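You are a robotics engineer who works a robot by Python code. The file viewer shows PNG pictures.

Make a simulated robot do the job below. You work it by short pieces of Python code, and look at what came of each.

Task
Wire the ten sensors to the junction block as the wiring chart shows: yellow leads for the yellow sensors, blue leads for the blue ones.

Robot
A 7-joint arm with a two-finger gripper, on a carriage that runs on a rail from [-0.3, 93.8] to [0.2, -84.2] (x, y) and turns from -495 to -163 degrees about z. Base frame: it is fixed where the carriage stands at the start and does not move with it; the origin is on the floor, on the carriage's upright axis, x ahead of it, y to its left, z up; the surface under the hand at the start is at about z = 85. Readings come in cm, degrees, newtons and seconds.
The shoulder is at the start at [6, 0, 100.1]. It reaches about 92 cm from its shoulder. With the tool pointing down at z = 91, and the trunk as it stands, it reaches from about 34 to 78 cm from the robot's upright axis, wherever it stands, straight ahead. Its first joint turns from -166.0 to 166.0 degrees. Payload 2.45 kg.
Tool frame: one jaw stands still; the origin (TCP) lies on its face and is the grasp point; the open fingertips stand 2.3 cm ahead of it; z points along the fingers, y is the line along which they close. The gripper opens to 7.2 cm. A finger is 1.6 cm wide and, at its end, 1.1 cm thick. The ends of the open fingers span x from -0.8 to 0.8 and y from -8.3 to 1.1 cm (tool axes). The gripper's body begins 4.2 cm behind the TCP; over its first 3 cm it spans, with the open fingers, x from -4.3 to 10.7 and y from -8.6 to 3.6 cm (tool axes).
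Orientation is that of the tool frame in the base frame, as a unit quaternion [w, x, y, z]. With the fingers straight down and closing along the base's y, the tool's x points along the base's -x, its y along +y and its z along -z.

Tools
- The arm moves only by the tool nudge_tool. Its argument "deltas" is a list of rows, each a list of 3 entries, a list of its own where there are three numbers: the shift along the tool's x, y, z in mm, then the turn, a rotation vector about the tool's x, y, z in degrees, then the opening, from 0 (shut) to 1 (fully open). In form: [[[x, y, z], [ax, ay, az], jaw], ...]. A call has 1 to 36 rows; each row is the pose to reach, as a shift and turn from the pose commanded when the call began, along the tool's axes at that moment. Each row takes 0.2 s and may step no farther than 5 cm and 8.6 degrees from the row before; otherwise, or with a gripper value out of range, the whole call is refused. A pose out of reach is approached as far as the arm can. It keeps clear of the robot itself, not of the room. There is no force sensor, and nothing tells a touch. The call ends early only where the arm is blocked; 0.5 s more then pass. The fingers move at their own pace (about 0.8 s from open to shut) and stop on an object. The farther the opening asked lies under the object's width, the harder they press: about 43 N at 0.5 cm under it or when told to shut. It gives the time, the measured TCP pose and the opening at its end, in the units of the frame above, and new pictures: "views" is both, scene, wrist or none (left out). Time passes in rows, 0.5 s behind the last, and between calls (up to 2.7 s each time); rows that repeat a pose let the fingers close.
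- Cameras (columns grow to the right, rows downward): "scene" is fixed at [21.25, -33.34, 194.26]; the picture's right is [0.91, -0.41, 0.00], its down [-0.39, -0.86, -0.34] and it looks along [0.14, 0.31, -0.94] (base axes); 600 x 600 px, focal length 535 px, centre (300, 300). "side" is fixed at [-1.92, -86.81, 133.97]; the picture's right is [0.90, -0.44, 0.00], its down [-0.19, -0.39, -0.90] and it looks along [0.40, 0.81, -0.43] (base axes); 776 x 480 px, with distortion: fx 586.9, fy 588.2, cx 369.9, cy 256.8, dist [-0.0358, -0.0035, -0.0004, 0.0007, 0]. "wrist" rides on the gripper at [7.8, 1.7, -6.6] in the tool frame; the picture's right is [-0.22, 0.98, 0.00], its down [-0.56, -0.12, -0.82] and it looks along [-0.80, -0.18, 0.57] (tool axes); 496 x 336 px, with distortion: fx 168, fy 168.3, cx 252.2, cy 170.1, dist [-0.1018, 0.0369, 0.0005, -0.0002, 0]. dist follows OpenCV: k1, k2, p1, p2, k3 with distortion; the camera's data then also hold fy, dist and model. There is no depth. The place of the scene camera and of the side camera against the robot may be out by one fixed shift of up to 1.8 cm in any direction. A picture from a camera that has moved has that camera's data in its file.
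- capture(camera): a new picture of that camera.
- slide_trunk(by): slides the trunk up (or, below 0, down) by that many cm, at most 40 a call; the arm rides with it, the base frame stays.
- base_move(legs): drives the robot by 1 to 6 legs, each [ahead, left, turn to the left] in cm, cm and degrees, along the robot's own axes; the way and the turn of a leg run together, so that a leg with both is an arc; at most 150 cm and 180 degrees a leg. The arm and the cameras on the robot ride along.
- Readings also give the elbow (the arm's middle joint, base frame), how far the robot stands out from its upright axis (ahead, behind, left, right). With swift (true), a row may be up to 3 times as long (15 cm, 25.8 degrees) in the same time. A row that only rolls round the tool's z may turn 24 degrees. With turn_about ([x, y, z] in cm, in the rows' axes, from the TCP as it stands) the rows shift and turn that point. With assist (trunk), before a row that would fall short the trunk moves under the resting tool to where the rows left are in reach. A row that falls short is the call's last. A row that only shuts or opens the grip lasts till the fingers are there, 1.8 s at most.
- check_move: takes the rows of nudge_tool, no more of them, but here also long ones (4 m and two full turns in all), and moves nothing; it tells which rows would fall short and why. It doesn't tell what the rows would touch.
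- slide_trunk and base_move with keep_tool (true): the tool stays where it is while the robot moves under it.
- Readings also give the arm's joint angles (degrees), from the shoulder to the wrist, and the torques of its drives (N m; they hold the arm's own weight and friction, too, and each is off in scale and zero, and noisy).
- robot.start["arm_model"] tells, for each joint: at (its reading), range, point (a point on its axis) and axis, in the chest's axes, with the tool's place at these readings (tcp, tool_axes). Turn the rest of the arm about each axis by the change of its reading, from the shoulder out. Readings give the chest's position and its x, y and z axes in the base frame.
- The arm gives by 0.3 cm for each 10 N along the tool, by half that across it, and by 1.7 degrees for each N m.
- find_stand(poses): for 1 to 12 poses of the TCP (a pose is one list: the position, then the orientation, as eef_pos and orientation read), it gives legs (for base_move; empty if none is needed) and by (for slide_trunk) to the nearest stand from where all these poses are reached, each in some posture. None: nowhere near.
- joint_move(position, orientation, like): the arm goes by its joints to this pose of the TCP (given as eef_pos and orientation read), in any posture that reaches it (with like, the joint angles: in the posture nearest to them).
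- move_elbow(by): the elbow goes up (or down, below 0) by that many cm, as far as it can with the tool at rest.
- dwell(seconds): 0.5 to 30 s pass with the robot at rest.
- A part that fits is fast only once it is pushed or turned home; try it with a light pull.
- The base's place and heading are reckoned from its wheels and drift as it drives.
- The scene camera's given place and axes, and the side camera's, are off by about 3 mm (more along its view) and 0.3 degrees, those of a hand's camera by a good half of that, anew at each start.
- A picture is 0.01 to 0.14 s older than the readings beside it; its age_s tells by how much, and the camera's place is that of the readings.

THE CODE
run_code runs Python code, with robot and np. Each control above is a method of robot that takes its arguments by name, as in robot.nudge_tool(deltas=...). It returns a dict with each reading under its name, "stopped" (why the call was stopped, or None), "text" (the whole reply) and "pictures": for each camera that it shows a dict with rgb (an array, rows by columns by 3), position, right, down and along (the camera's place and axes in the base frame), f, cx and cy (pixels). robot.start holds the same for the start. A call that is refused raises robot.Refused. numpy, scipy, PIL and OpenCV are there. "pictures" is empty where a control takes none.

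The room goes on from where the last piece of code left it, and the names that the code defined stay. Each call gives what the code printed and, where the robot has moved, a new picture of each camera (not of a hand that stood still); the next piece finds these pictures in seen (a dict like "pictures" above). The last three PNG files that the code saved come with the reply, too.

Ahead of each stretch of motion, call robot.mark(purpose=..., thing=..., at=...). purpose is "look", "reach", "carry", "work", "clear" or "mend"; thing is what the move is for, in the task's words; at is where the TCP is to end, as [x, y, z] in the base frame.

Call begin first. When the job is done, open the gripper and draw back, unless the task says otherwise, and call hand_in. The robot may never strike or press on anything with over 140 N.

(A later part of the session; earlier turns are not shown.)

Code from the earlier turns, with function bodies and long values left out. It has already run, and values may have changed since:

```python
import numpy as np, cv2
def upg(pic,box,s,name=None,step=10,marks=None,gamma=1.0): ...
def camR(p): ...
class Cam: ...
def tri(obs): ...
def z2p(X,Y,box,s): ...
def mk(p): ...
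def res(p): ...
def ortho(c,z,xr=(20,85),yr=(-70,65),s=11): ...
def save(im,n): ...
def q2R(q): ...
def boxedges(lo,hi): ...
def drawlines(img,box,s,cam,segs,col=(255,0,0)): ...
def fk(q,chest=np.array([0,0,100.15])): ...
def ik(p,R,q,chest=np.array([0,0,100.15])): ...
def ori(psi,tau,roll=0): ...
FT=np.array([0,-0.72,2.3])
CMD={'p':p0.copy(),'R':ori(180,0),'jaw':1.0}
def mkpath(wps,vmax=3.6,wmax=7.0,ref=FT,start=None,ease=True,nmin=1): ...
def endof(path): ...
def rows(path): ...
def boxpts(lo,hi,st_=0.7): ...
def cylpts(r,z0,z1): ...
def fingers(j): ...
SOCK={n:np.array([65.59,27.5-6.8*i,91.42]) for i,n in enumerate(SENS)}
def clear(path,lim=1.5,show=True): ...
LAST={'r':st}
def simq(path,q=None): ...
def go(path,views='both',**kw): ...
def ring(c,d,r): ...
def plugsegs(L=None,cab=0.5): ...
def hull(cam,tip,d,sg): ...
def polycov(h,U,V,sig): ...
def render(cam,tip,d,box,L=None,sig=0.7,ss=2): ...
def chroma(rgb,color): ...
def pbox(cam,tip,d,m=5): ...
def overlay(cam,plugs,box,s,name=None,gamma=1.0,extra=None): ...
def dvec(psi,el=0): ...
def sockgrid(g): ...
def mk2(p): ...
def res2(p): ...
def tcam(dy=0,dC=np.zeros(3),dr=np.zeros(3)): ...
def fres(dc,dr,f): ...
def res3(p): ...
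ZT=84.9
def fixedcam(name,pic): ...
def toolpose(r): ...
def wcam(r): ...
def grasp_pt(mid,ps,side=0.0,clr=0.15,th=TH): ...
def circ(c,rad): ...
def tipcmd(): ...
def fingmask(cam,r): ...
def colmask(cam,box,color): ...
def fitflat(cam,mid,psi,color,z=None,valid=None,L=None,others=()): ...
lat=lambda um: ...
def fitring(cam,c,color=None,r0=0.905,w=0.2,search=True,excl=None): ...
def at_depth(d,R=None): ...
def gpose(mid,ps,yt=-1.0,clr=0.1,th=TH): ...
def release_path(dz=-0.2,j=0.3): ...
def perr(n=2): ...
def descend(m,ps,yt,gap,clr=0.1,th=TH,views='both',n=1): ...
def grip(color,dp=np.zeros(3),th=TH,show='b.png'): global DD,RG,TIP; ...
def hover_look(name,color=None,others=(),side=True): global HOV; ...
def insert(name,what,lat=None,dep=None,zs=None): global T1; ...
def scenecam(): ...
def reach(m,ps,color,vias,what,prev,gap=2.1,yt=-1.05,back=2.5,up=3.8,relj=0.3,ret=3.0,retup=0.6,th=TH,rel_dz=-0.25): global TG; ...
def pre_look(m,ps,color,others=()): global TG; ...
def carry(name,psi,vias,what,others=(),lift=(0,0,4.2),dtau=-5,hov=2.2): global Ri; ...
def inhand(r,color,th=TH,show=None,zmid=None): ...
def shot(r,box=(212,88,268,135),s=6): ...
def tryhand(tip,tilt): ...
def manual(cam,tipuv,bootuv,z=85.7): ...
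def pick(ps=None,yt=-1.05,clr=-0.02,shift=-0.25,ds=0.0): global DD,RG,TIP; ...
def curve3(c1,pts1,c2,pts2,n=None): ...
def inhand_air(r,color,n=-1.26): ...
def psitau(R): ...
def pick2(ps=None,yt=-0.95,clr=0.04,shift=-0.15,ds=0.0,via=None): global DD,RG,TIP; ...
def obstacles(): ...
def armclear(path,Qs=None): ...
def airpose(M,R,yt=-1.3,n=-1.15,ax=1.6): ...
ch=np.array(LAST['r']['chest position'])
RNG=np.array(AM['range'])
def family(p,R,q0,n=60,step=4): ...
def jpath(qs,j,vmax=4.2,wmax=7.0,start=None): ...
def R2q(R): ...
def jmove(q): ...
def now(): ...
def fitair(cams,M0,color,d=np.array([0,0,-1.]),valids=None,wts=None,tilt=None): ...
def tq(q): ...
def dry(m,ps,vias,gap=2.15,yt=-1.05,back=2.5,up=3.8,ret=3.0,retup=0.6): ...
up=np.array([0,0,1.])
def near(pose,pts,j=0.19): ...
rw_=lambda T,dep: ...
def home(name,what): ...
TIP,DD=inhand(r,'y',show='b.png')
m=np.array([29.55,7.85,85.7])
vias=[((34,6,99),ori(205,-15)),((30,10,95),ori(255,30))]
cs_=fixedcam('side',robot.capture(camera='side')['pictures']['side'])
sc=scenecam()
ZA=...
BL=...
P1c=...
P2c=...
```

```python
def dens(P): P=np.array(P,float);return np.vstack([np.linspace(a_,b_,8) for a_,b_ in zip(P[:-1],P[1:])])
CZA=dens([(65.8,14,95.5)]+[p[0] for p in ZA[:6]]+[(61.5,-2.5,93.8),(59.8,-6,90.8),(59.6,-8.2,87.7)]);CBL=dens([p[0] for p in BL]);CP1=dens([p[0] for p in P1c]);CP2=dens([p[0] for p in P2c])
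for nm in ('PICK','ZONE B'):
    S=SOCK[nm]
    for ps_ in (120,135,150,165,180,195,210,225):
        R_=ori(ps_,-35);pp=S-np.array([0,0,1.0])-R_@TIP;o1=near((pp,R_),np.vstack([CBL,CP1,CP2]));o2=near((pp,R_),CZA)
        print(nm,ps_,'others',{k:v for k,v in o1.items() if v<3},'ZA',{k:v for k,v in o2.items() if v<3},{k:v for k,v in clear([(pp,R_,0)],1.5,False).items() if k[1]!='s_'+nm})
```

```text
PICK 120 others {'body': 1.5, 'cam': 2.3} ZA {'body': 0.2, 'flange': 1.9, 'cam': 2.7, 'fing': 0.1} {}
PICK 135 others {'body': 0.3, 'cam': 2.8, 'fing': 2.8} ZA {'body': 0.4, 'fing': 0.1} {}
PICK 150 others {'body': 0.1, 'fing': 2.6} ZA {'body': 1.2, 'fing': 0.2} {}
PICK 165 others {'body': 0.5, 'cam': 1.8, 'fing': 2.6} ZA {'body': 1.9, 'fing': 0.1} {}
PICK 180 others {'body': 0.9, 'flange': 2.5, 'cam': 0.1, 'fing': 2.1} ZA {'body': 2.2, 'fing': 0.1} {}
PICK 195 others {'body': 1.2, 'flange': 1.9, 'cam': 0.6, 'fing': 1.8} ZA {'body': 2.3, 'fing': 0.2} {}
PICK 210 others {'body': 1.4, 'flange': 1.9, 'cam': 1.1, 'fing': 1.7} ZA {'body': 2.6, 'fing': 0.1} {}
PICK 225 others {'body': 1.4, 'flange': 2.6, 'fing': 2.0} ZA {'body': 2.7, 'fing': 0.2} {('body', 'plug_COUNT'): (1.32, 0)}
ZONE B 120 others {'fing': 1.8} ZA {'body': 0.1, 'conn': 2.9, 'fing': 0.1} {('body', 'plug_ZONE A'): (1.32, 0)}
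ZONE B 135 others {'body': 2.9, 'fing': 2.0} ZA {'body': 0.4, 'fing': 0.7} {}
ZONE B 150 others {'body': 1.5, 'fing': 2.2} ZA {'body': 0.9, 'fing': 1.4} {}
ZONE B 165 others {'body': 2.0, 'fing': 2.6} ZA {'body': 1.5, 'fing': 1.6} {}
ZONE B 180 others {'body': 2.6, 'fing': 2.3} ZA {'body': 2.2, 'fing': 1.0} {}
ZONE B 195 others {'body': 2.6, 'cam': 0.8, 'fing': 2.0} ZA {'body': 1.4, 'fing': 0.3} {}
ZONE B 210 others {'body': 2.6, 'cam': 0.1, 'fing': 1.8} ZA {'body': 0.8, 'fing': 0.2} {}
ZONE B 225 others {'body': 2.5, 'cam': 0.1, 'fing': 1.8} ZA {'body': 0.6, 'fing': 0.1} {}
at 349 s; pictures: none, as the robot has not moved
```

```python
pick(clr=0.04);S=SOCK['PICK']
vias=[((30.5,4.5,97),ori(266,25)),((39,7,107),ori(243,-14)),((55,4,107.5),ori(190,-32)),((64.8,0.6,101.8),ori(166,-35)),(S+np.array([0.5,0,5.5]),ori(165,-35))]
a=mkpath([(tipcmd()+np.array([0,0,4.2]),ori(268,50),0)]+[(p,R,0) for p,R in vias]+[(S+np.array([0,0,2.2]),ori(165,-35),0)],ref=TIP);Q=simq(a);print(len(a),Q.min(0).round(),Q.max(0).round(),Q[-1].round(),fk(Q[-1],ch)[2][3].round())
if (Q.max(0)<RNG[:,1]-4).all() and (Q.min(0)>RNG[:,0]+4).all(): carry('PICK',165,vias,'yellow lead for PICK (sensor end)')
```

```text
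rows 4 near: {('fing', 'table'): (0.16, 3)}
t 351.1 pos [28.89  9.34 87.  ] err [-0.135 -0.082  0.111] rot [ 0.17 -0.07 -0.24] gap 1.31 q [12.1, 40.9, 77.9, 135.4, -89.1, 130.9, -33.9] tq [-0.27, -11.76, 3.02, -2.5, 0.0, -0.22, 0.43] chest 86.15 
in hand mid [-0.229 -0.711  1.926] dir [0.574 0.011 0.819] e 0.08 tcp z 87.0 n -1.29 axial 1.45
TIP [ 1.377 -0.71   4.22 ]
29 [  14.   30.   79.   85. -112.   90.  -55.] [ 60.  53. 130. 135. -77. 131.  44.] [  44.   53.   92.   94. -112.   90.   44.] [ 32. -20. 111.]
rows 29 near: {('fing', 'table'): (0.86, 0)}
every row is in reach [  43.   53.   92.   94. -112.   90.   44.]
t 357.4 pos [64.79  1.44 97.81] err [-0.088 -0.043  0.063] rot [ 0.05  0.02 -0.04] gap 1.31 q [42.8, 55.9, 95.6, 93.8, -117.1, 95.7, 41.8] tq [-0.41, -18.05, 6.46, -3.55, -0.72, -0.75, 0.34] chest 86.1 
  PICK [65.776  0.342 91.31 ] d [-0.014 -0.058] r 0.872 e 17.0
tip [65.875  0.501 93.613] socket-tip [-0.099 -0.158 -2.303] lat -0.181 depth -0.055
at 357 s; pictures: scene, wrist, side, b.png, a.png
```

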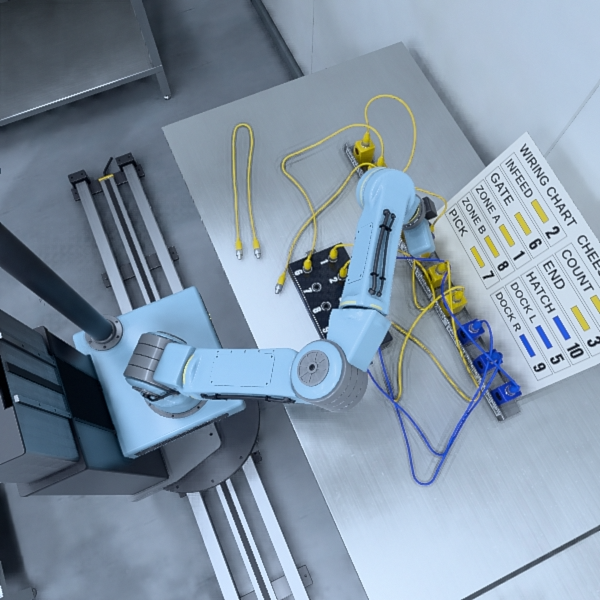

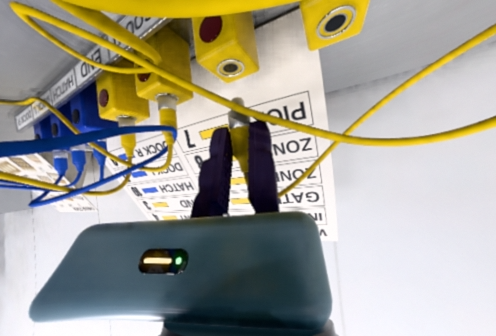

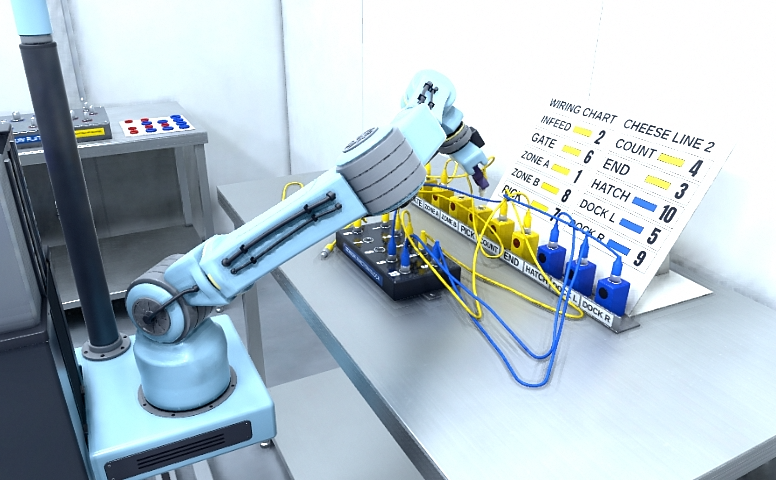

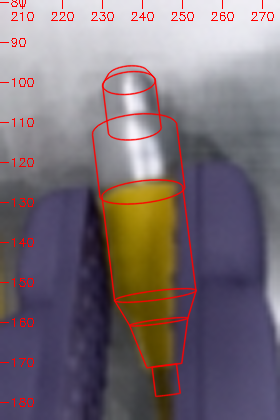

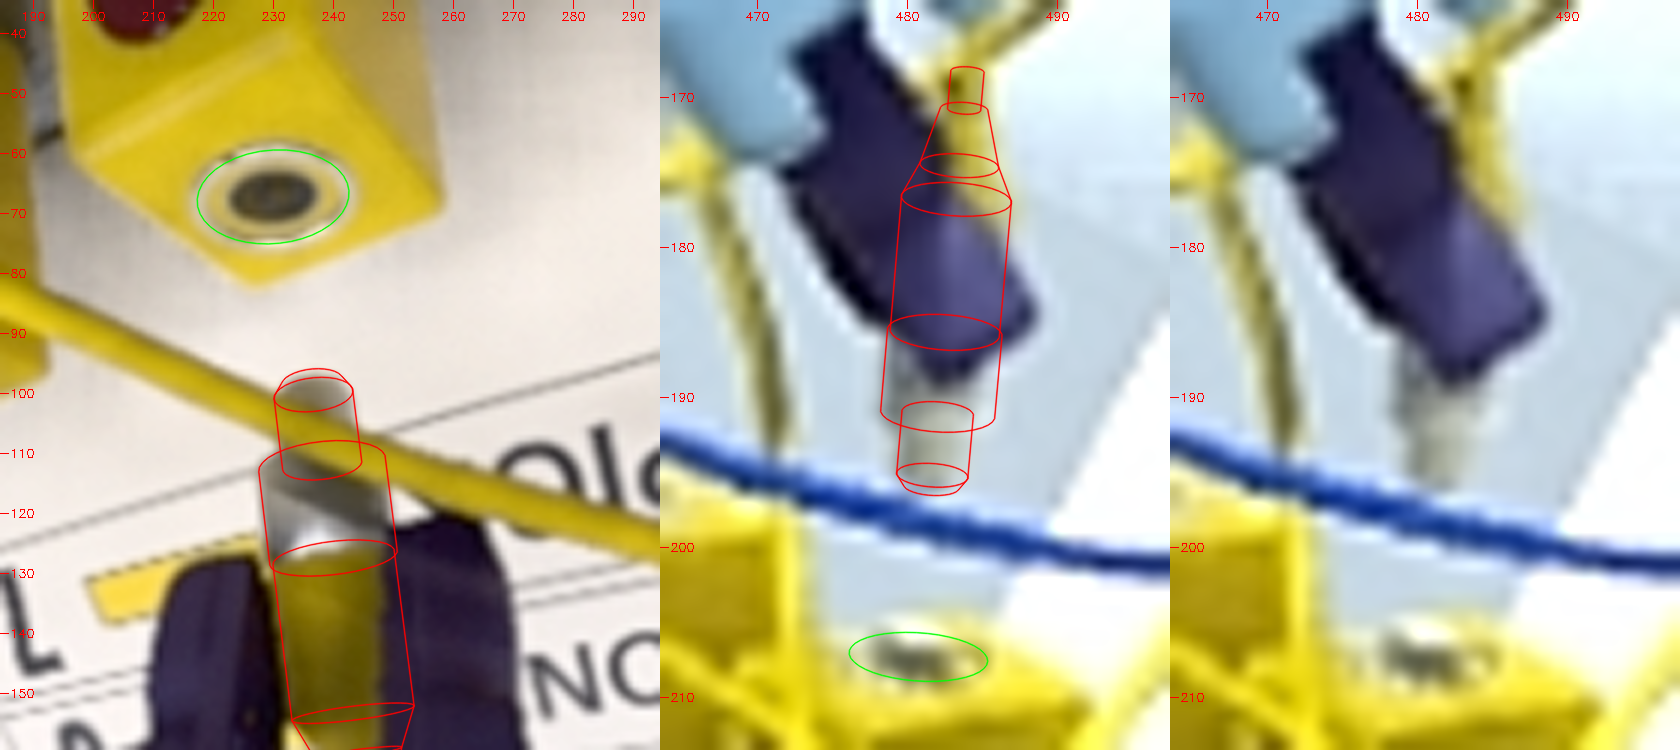

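```python
insert('PICK','yellow lead for PICK (sensor end)')
cs_=fixedcam('side',robot.capture(camera='side')['pictures']['side']);sc=scenecam();save(ortho(sc,85.6,(23,62),(-5,52),22),'b.png')
```

```text
corr lat -0.18 dep -0.05 dz -2.30
t 358.9 pos [64.93  1.44 95.16] err [0.152 0.118 0.266] rot [ 0.2  -0.25  0.13] gap 1.31 q [43.5, 58.2, 94.9, 97.4, -119.6, 94.1, 45.3] tq [1.78, -15.52, 4.41, -1.77, 0.1, 0.17, 0.25] chest 86.1 
depth 0.36
t 359.7 pos [64.72  1.32 94.54] err [-0.058 -0.002  0.846] rot [-0.04 -0.95  0.2 ] gap 1.31 q [43.6, 58.6, 94.4, 98.4, -120.5, 93.4, 46.6] tq [0.98, -11.22, 0.74, 0.98, 1.75, 1.04, 0.32] chest 86.11 
depth 0.99
t 360.3 pos [64.76  1.3  94.56] err [-0.018 -0.022 -0.084] rot [ 0.29 -0.12  0.28] gap 1.31 q [43.5, 58.3, 94.4, 97.8, -119.5, 93.5, 45.9] tq [1.21, -19.7, 6.74, -3.92, -0.95, -0.27, 0.28] chest 86.14 
depth 0.99
at 360 s; pictures: scene, wrist, side, a.png, b.png
```

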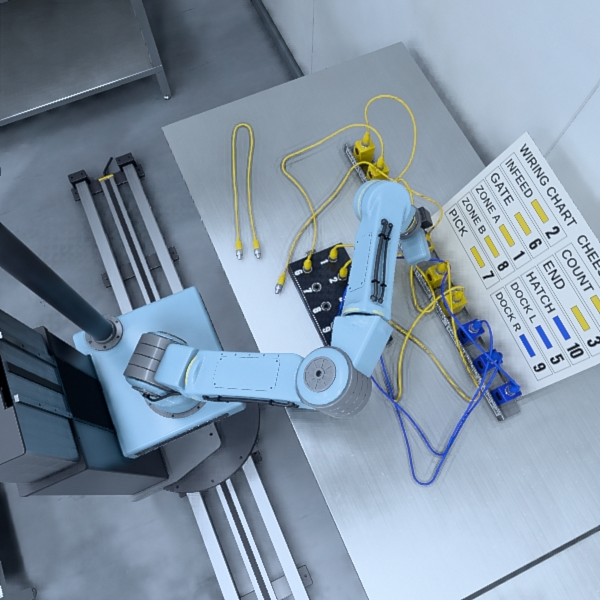

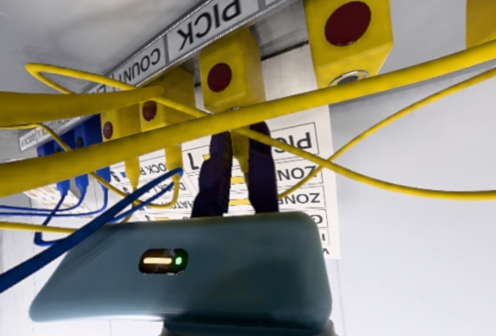

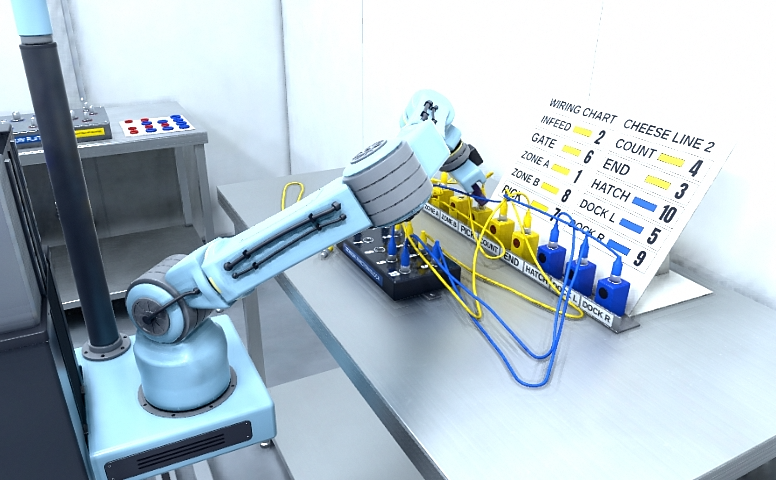

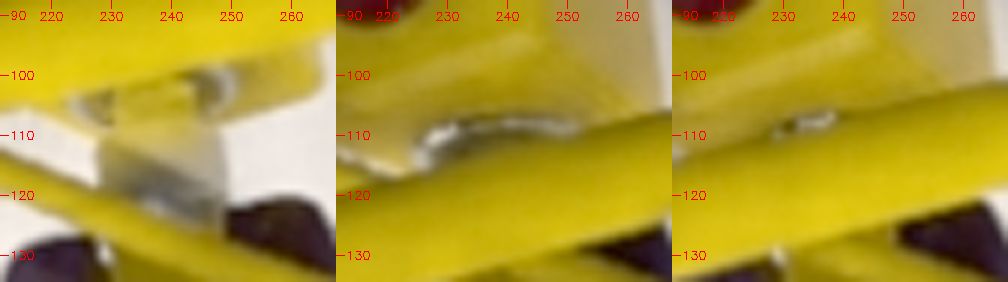

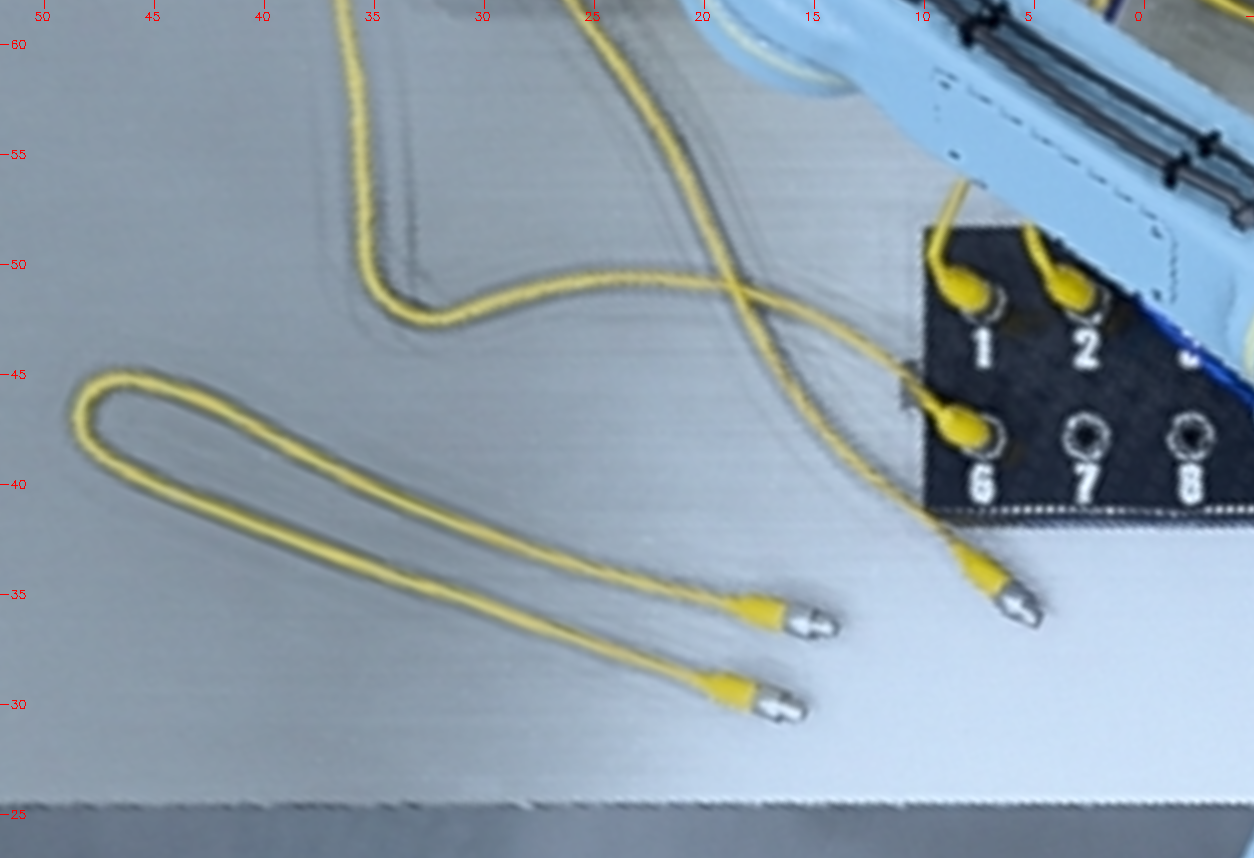

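```python
m0,p0=manual(sc,(278,293),(283.5,274.5));m,ps,e=fitflat(sc,m0,p0,'y',z=85.7);m=m-np.array([0.05,0.15,0]);print(m,ps,e)
def cornerpose(c,psi,gap,h=0.12):
    """FT so that the moving finger's inner lowest corner is at c"""
    R=ori(psi,55);g=np.array([c[0],c[1],0.])+0.46*dvec(psi)+R[:,1]*(gap-0.72);g[2]=ZT+0.08+h+0.655;return g,R
for psi in (246,252):
    W=[(cornerpose(c,psi,gp),gp) for c,gp in [((40.2,10.6),1.9),((37.6,10.8),1.9),((36.0,10.1),2.2),((34.3,8.4),2.9)]]
    for (g,R),gp in W: print(psi,clear([(g-R@FT,R,gp/7.2)],2.0,False))
    (g,R),gp=W[0];rel=release_path(-0.25,0.3);e0=endof(rel);f0=e0['p']+e0['R']@FT
    a=mkpath([(f0-4*e0['R'][:,2]+np.array([0,0,1.0]),e0['R'],0.3),((54,4,105),ori(185,-25),0.3),((44,11,101),ori(232,18),0.3),(g+np.array([0,0,4.2])-1.0*dvec(psi),R,0.3)],start=e0)
    b=mkpath([(g,R,gp/7.2) for (g,R),gp in W],start=endof(a));Q=simq(rel+a+b);clear(a[2:],2.5);print(Q.min(0).round(),Q.max(0).round(),Q[-1].round(),fk(Q[-1],ch)[2][3].round(),robot.check_move(deltas=rows((rel+a+b)[:36]))['text'])
```

```text
len 4.43
[35.548  6.689 85.7  ] 225.10919694814518 0.15723663137929672
246 {('fing', 'table'): (0.2, 0), ('fing', 'block'): (0.41, 0)}
246 {('fing', 'table'): (0.2, 0), ('fing', 'block'): (0.61, 0)}
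246 {('fing', 'table'): (0.2, 0), ('fing', 'block'): (1.27, 0)}
246 {('body', 'block'): (1.79, 0), ('fing', 'table'): (0.2, 0), ('fing', 'block'): (1.76, 0)}
rows 21 near: {('fing', 'block'): (2.07, 20)}
[   7.   37.   62.   92. -120.   94.  -58.] [ 53.  58. 113. 123. -85. 152.  46.] [ 16.  51.  79. 123. -92. 145. -29.] [ 38.  -5. 111.] every row is in reach
252 {('fing', 'table'): (0.2, 0), ('fing', 'block'): (0.49, 0)}
252 {('fing', 'table'): (0.2, 0), ('fing', 'block'): (0.69, 0)}
252 {('fing', 'table'): (0.2, 0), ('fing', 'block'): (1.36, 0)}
252 {('fing', 'table'): (0.2, 0), ('fing', 'block'): (1.95, 0)}
rows 21 near: {('fing', 'block'): (2.19, 20)}
[   7.   36.   63.   92. -120.   94.  -59.] [ 53.  58. 113. 125. -85. 150.  46.] [ 15.  50.  79. 125. -94. 144. -33.] [ 37.  -5. 112.] every row is in reach
at 360 s; pictures: scene, wrist, side
```

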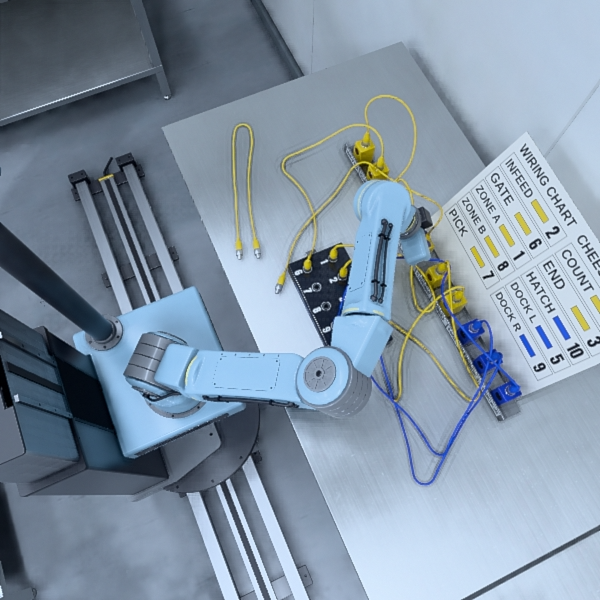

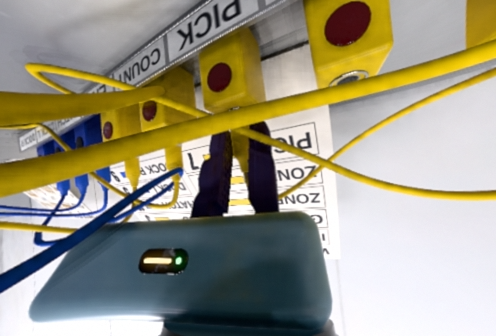

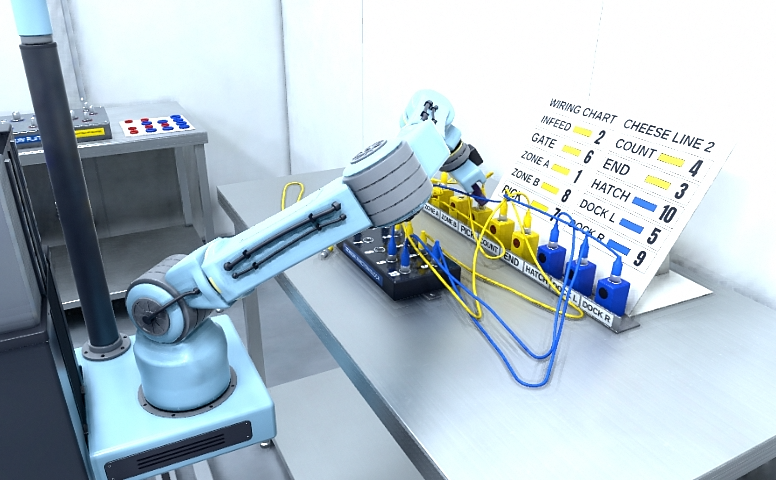

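```python
psi=250;g,R=cornerpose((40.2,10.7),psi,2.15)
a=mkpath([(f0-4*e0['R'][:,2]+np.array([0,0,1.2]),e0['R'],0.3),((54,4,105.5),ori(185,-25),0.3),((44,11,101),ori(232,18),0.3),(g+np.array([0,0,4.2])-1.0*dvec(psi),R,0.3)],start=e0);clear(a[2:],2.5)
robot.mark(purpose='clear',thing='yellow lead for PICK (sensor end)',at=[float(v) for v in a[2][0]]);go(rel,views='none')
robot.mark(purpose='reach',thing='yellow lead for PICK (port 7 end)',at=[33.3,10.3,87.0]);r=go(a);pre_look(m,ps,'y');cw=wcam(r);save(ortho(cw,85.6,(28,48),(0,20),45),'b.png')
cs_=fixedcam('side',robot.capture(camera='side')['pictures']['side']);save(upg(cs_.rgb,(290,160,420,270),8),'c.png')
```

```text
rows 21 near: {('fing', 'block'): (2.3, 20)}
t 361.3 pos [64.97  1.68 94.53] err [0.101 0.02  0.136] rot [-0.12  0.16 -0.22] gap 2.12 q [42.8, 58.1, 93.7, 97.5, -119.6, 93.8, 46.3] tq [-0.44, -17.96, 6.58, -3.93, -0.69, -0.67, 0.23] chest 86.18 
t 366.4 pos [39.08 13.6  91.33] err [ 0.071 -0.113  0.056] rot [ 0.11  0.02 -0.03] gap 2.12 q [3.2, 36.5, 56.0, 108.1, -93.3, 143.0, -56.6] tq [-0.01, -16.35, 2.53, -4.76, -0.23, 0.24, 0.45] chest 86.09 
plug [35.649  6.583 85.7  ] 227.4 e 0.11 moved [ 0.101 -0.105]
at 366 s; pictures: scene, wrist, side, a.png, b.png, c.png
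```

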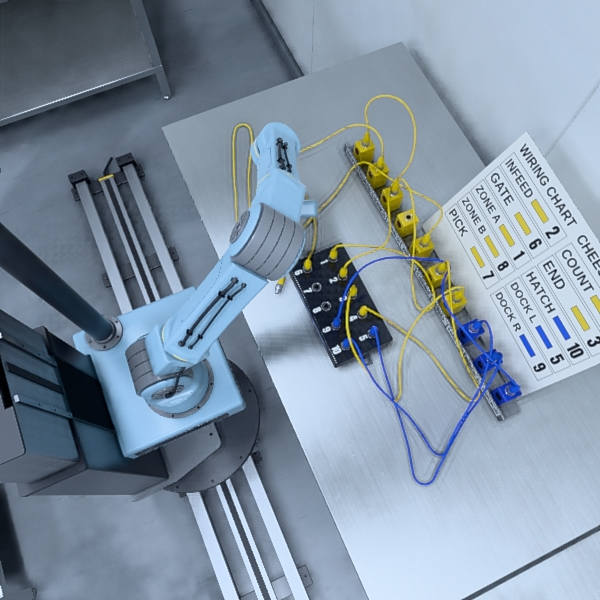

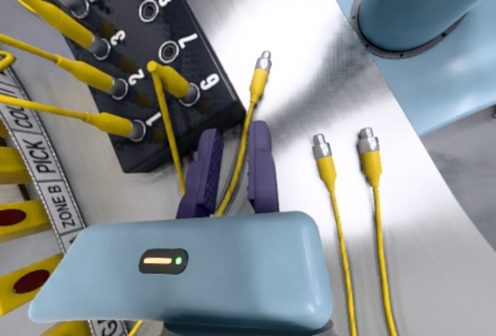

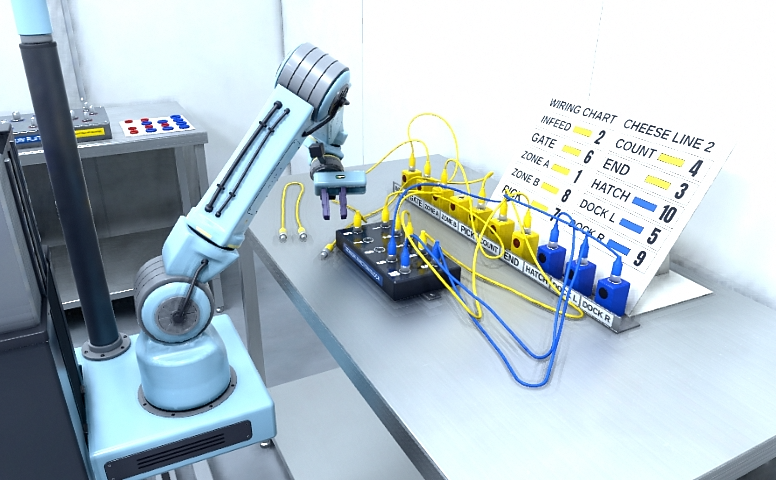

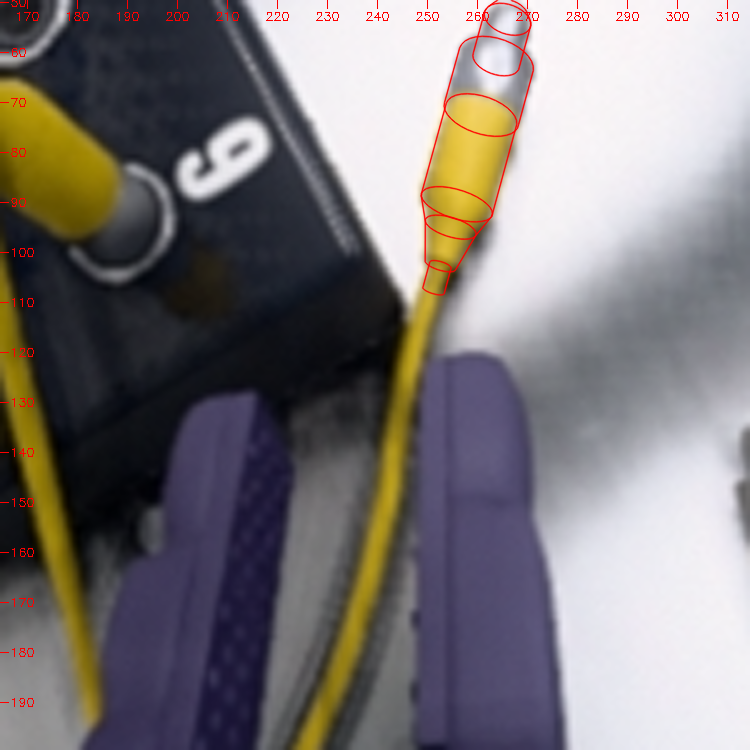

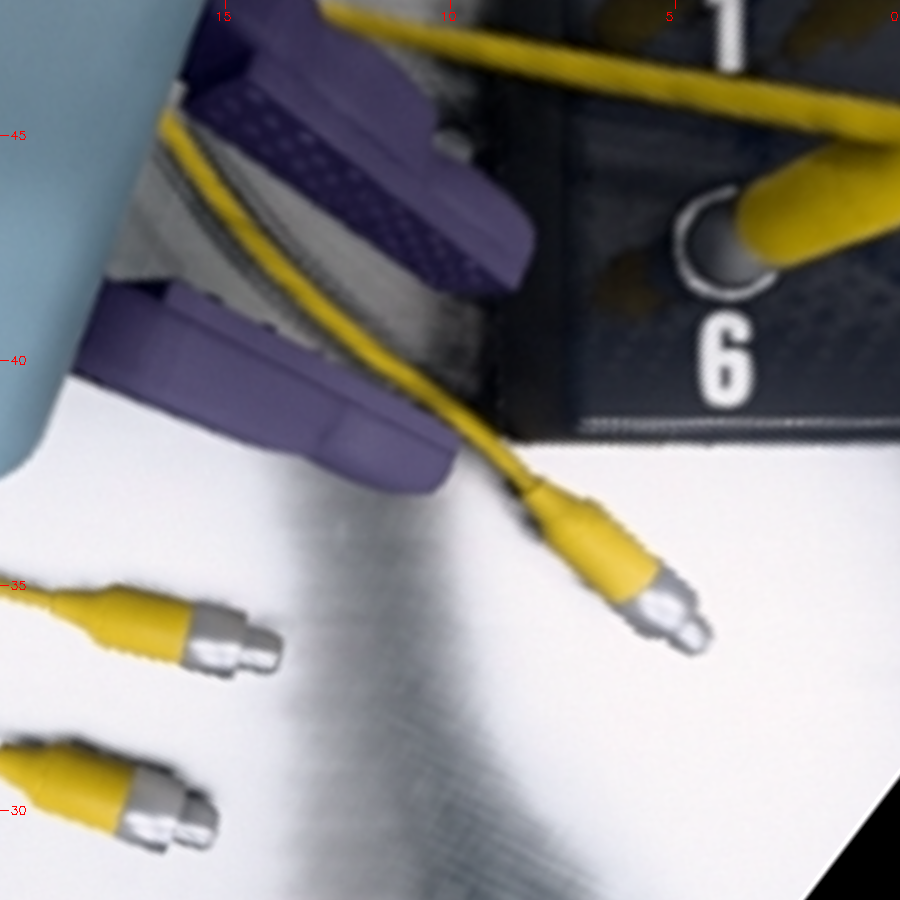

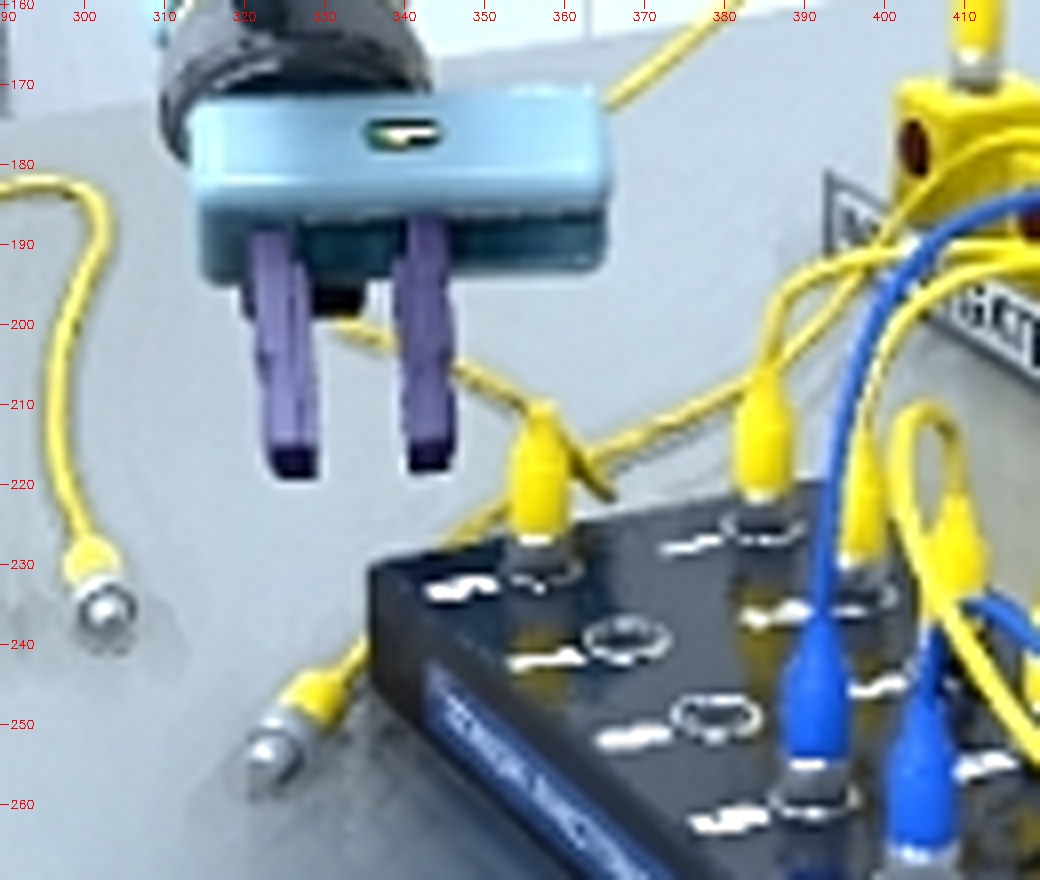

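```python
e=perr(1);W=[]
for c,gp,ps_ in [((40.35,10.7),2.15,250),((37.7,10.85),2.15,250),((36.0,10.0),2.15,249),((34.45,8.3),2.9,247)]:
    g,R=cornerpose(c,ps_,gp);W.append((g-e,R,0.3 if gp==2.15 else gp/7.2))
a=mkpath([(W[0][0]+2.0*up-0.2*dvec(250),W[0][1],0.3),W[0]],vmax=1.8);a+=mkpath(W[1:],vmax=1.0,start=endof(a));clear(a,1.5)
r=go(a);pre_look(np.array([33.4,8.6,85.7]),230,'y');cw=wcam(r);save(ortho(cw,85.6,(26,46),(0,20),45),'b.png')
```

```text
rows 14 near: {('fing', 'block'): (0.74, 3), ('fing', 'table'): (0.15, 3)}
t 369.5 pos [32.46 11.06 87.09] err [0.037 0.128 0.065] rot [ 0.5  -0.37  0.24] gap 2.79 q [11.9, 41.6, 68.5, 123.1, -82.2, 131.5, -31.3] tq [0.22, -14.03, 2.88, -2.43, 0.16, 0.36, 0.47] chest 86.08 
plug [34.301  8.495 85.7  ] 238.5 e 0.37 moved [ 0.901 -0.105]
at 370 s; pictures: scene, wrist, side, a.png, b.png
```

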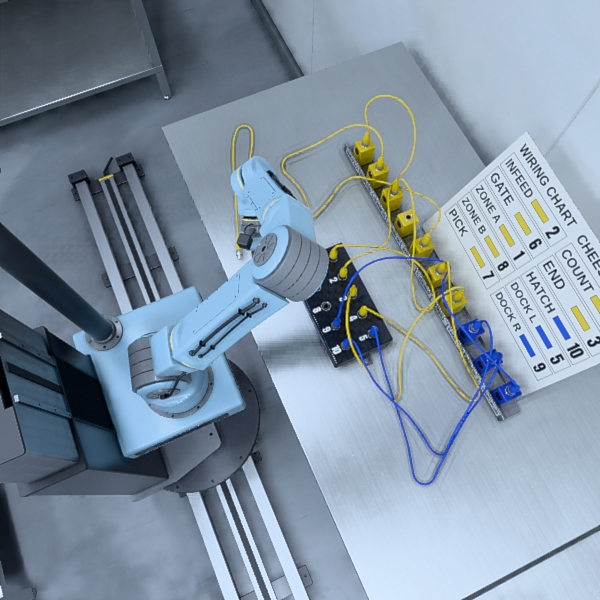

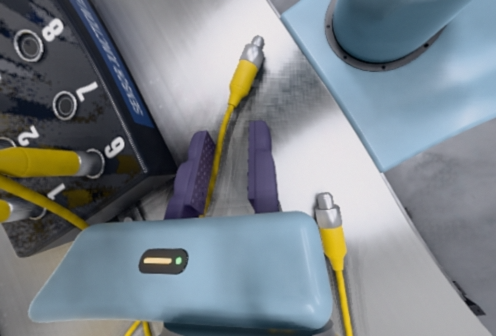

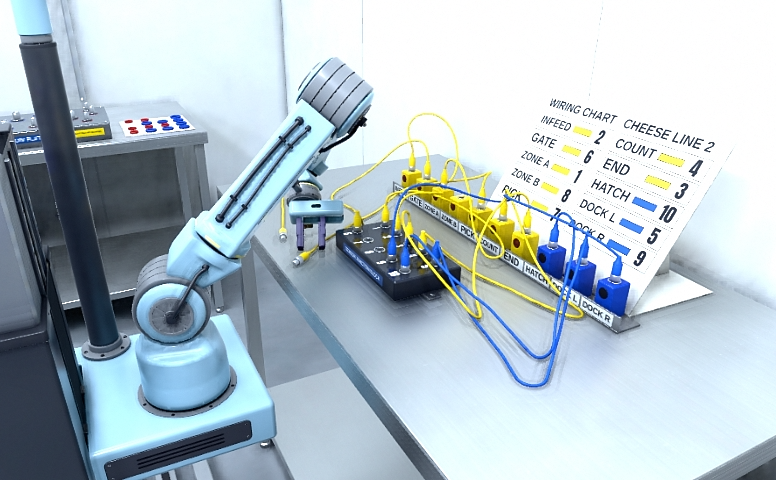

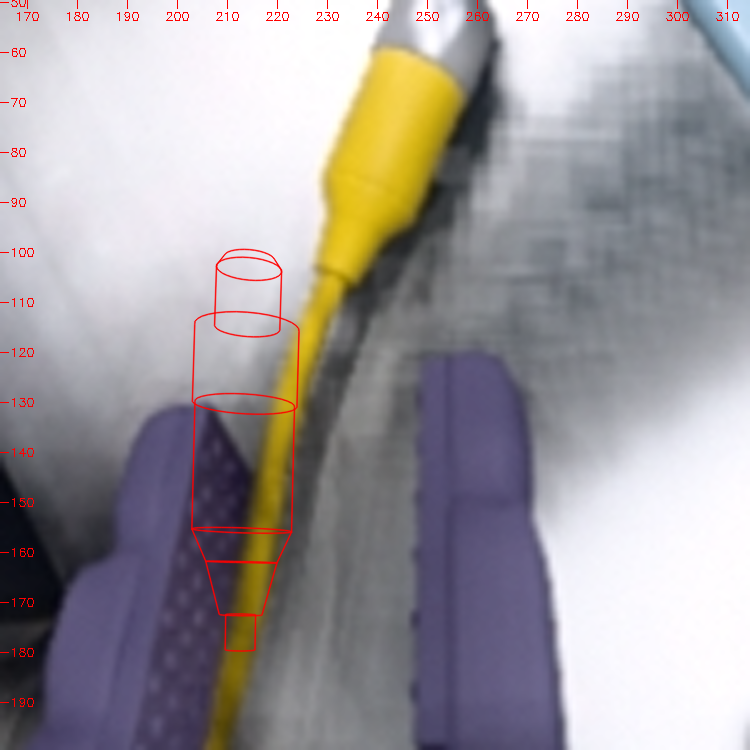

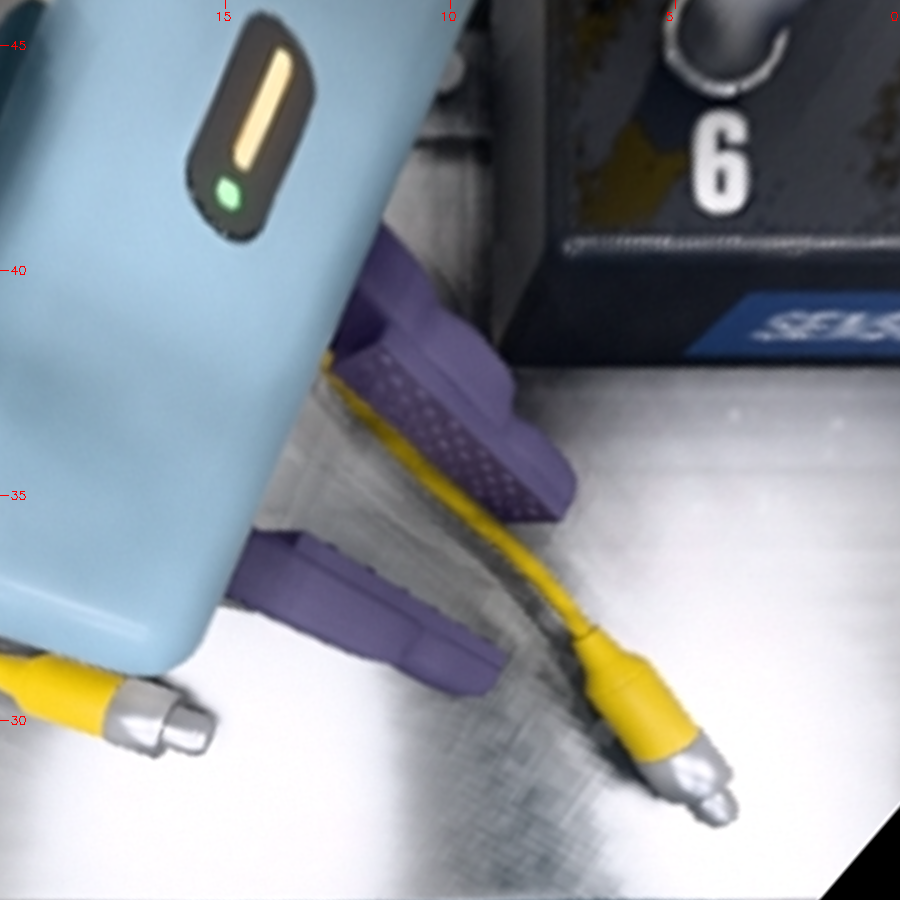

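```python
r=LAST['r'];cw=wcam(r);m0,p0=manual(cw,(261,36),(232,104));m,ps,e=fitflat(cw,m0,p0,'y',valid=fingmask(cw,r),z=85.7);print(m,ps,e);M0=m.copy()
def cornerpose2(c,psi,gap,tau=55,h=0.1):
    R=ori(psi,tau);t=np.radians(tau);g=np.array([c[0],c[1],0.])+0.8*np.cos(t)*dvec(psi)+R[:,1]*(gap-0.72);g[2]=ZT+0.08+h+0.8*np.sin(t);return g,R
J=CMD['jaw'];e=perr(2)*np.array([0,0,1]);W=[]
for c,ps_,tau in [((34.8,7.9),247,54),((34.55,7.1),247,52),((33.6,5.9),247,48)]:
    g,R=cornerpose2(c,ps_,2.85,tau);W.append((g-e,R,J))
a=mkpath(W,vmax=0.8);o=clear(a,1.5)
for c,ps_,tau in [((32.0,4.4),247,44),((32.0,4.4),252,44),((31.4,5.2),250,55)]:
    g,R=cornerpose2(c,ps_,2.85,tau);print(c,ps_,tau,clear([(g-R@FT,R,J)],1.5,False))
```

```text
len 5.17
[30.088  5.738 85.7  ] 216.33721442974507 0.0987171973028107
rows 7 near: {('fing', 'table'): (0.15, 0), ('fing', 'block'): (1.0, 2), ('body', 'block'): (0.0, 6), ('body', 'plug_6'): (0.43, 4)}
(32.0, 4.4) 247 44 {('body', 'block'): (0.15, 0), ('fing', 'table'): (0.18, 0)}
(32.0, 4.4) 252 44 {('body', 'block'): (0.15, 0), ('fing', 'table'): (0.18, 0)}
(31.4, 5.2) 250 55 {('body', 'block'): (-0.29, 0), ('fing', 'table'): (0.18, 0)}
at 370 s; pictures: none, as the robot has not moved
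```

```python
g0,R0_=cornerpose2((35.0,7.9),247,2.85,54,0.5);g1,R1_=cornerpose2((34.9,7.2),243,2.85,44,2.3)
mp=np.array([31.8,3.6,85.7]);g2,R2_=gpose(mp,228,-1.4,0.04,th=58);g2=g2+3.2*up-0.8*dvec(228)
a=mkpath([(g0,R0_,J),(g1,R1_,J),(g2,R2_,J)],vmax=2.0);o=clear(a,1.5);Q=simq(a);print(Q.max(0).round(),Q[-1].round())
if all(v[0]>0.1 for v in o.values()):
    robot.mark(purpose='mend',thing='yellow lead for PICK: its free plug lies at the block corner, take it from above',at=[float(v) for v in g2-3.2*up-R2_@FT])
    r=go(a);cw=wcam(r);save(ortho(cw,85.7,(24,44),(-6,14),45),'b.png')
```

```text
rows 8 near: {('fing', 'table'): (0.31, 0), ('fing', 'block'): (0.8, 1), ('body', 'plug_6'): (-0.2, 4)}
[ 45.  41.  91. 127. -67. 132. -18.] [ 45.  36.  91. 127. -67. 111. -18.]
at 370 s; pictures: none, as the robot has not moved
```

```python
g0,R0_=cornerpose2((34.9,7.95),248,2.85,54,0.6);g1,R1_=cornerpose2((34.0,6.3),248,2.85,42,2.9)
g2,R2_=gpose(mp,232,-1.4,0.04,th=60);print('at grasp',clear([(g2-R2_@FT,R2_,J)],2.0,False));g2=g2+3.4*up-0.5*dvec(232)
a=mkpath([(g0,R0_,J),(g1,R1_,J),(g2,R2_,J)],vmax=2.0);o=clear(a,2.0);Q=simq(a);print(Q.max(0).round(),Q[-1].round())
if all(v[0]>0.25 for v in o.values()):
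    robot.mark(purpose='mend',thing='yellow lead for PICK: its free plug lies at the block corner, take it from above',at=[float(v) for v in g2-3.4*up-R2_@FT])
    r=go(a);cw=wcam(r);save(ortho(cw,85.7,(24,44),(-6,14),45),'b.png')
```

```text
at grasp {('body', 'block'): (1.22, 0), ('body', 'plug_6'): (0.67, 0), ('fing', 'table'): (0.04, 0)}
rows 8 near: {('body', 'block'): (1.9, 0), ('fing', 'table'): (0.39, 0), ('fing', 'block'): (1.04, 1), ('body', 'plug_6'): (-0.02, 4)}
[ 48.  41.  94. 129. -68. 132. -20.] [ 48.  35.  94. 129. -68. 110. -20.]
at 370 s; pictures: none, as the robot has not moved
```

```python
g1,R1_=cornerpose2((33.6,7.0),248,2.85,40,4.0)
g2,R2_=gpose(mp,234,-1.4,0.04,th=60);g2=g2+4.0*up-0.3*dvec(232)
a=mkpath([(g0,R0_,J),(g1,R1_,J),(g2,R2_,J)],vmax=2.0);o=clear(a,2.0);Q=simq(a);print(Q.max(0).round(),Q[-1].round())
if all(v[0]>0.25 for v in o.values()):
    robot.mark(purpose='mend',thing='yellow lead for PICK: its free plug lies at the block corner, take it from above',at=[float(v) for v in g2-4*up-R2_@FT])
    r=go(a);cw=wcam(r);save(ortho(cw,85.7,(24,44),(-6,14),45),'b.png')
```

```text
rows 8 near: {('body', 'block'): (1.87, 0), ('fing', 'table'): (0.37, 0), ('fing', 'block'): (1.13, 1), ('body', 'plug_6'): (0.98, 5)}
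[ 49.  41.  96. 129. -68. 132. -23.] [ 49.  34.  96. 129. -68. 111. -23.]
t 371.6 pos [31.31  5.23 91.34] err [ 0.017 -0.036  0.008] rot [ 0.13 -0.18 -0.11] gap 2.79 q [48.7, 35.3, 96.0, 128.7, -68.6, 111.3, -21.8] tq [0.29, -9.07, 2.84, -4.94, 0.15, 0.26, 0.4] chest 86.08
at 372 s; pictures: scene, wrist, side, b.png
```

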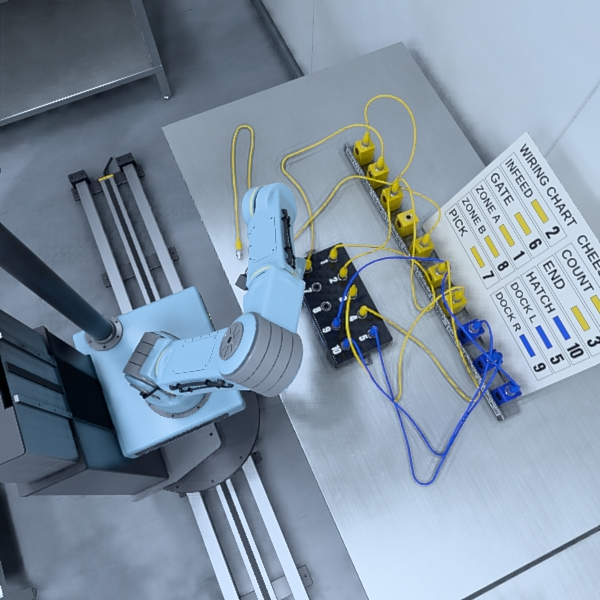

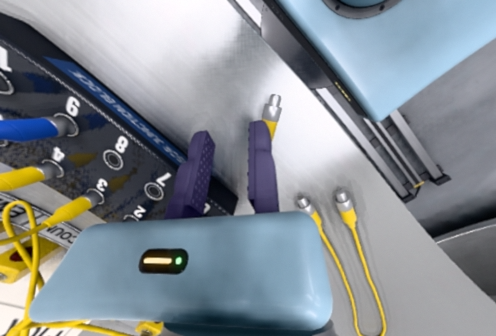

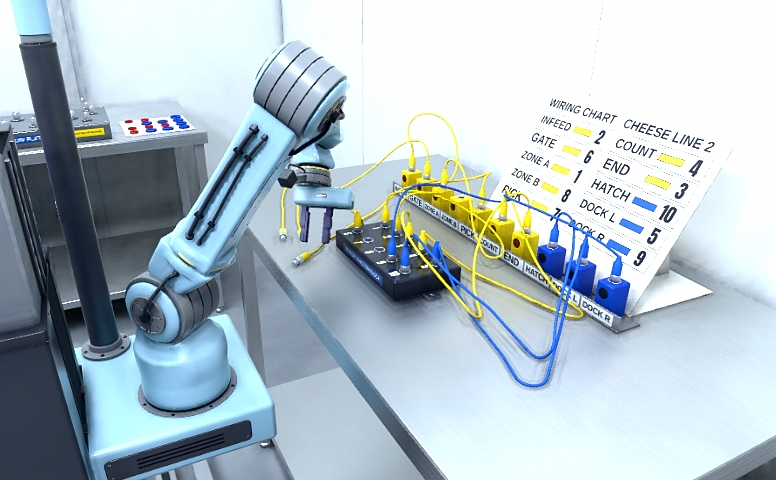

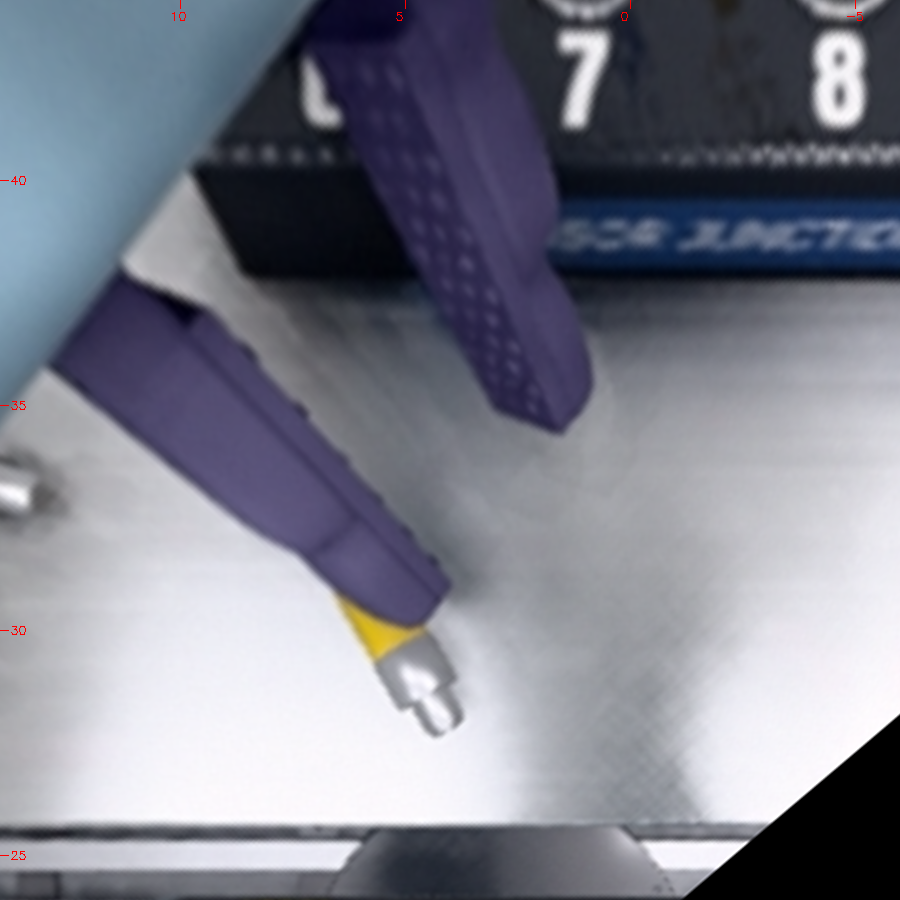

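```python
r=now();cw=wcam(r);cs_=fixedcam('side',robot.capture(camera='side')['pictures']['side'])
m,ps,e=fitflat(cw,M0,214,'y',valid=fingmask(cw,r),z=85.7);print(m,ps,e)
tp=cw.onz((276.7,96),85.7);print('tip',tp,'-> heading from boundary',np.degrees(np.arctan2(*(tp-m)[[1,0]]))%360,np.linalg.norm(tp-m));print(fitflat(cs_,M0,214,'y',z=85.7))
save(np.hstack([overlay(cw,[(m+2.8*dvec(ps),dvec(ps))],(245,85,295,165),10),overlay(cs_,[(m+2.8*dvec(ps),dvec(ps))],(288,235,338,275),20)]),'a.png')
e=perr(1);J1=2.2/7.2;J2=1.55/7.2
def gp2(m,ps,yt,tau,clr=0.08,s=-2.86):
    R=ori(ps,tau);t=np.radians(tau);g=m+(2.8+s+0.8*np.cos(t)*(1 if tau>45 else 1)+(0.25 if tau<40 else 0)*0)*dvec(ps)+R[:,1]*(-yt-0.72);g[2]=ZT+clr+0.8*np.sin(t);return g,R
gA,RA=gp2(m,220,-1.08,30,s=-3.3);gB,RB=gp2(m,243,-0.8,36,s=-3.2);gC,RC=gp2(m+np.array([0.3,0,0]),265,-0.8,55)
a=mkpath([(gA+1.8*up-e,RA,J1),(gA-e+0.05*up,RA,J1)],vmax=1.8);clear(a,1.5)
b=mkpath([(gB-e+0.05*up,RB,J2),(gC-e,RC,J2)],vmax=1.0,wmax=6,start={'p':a[-1][0],'R':RA,'jaw':J2});clear(b,1.5);Q=simq(a+b);print(Q.max(0).round(),Q[-1].round())
```

```text
[29.831  5.516 85.7  ] 209.89473673160347 0.40750769311652457
tip [27.832  4.163 85.7  ] -> heading from boundary 214.09745503282915 2.4145423646085256
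(array([30.376,  6.05 , 85.7  ]), np.float64(198.78936109056195), np.float64(0.1948270648531673))
rows 5 near: {('fing', 'table'): (0.09, 4), ('body', 'block'): (1.27, 4)}
rows 12 near: {('body', 'block'): (0.14, 7), ('body', 'plug_6'): (0.68, 3), ('fing', 'table'): (0.04, 11)}
[ 49.  39.  96. 137. -61. 123.  -1.] [ 15.  35.  73. 137. -85. 123. -35.]
at 372 s; pictures: a.png
```

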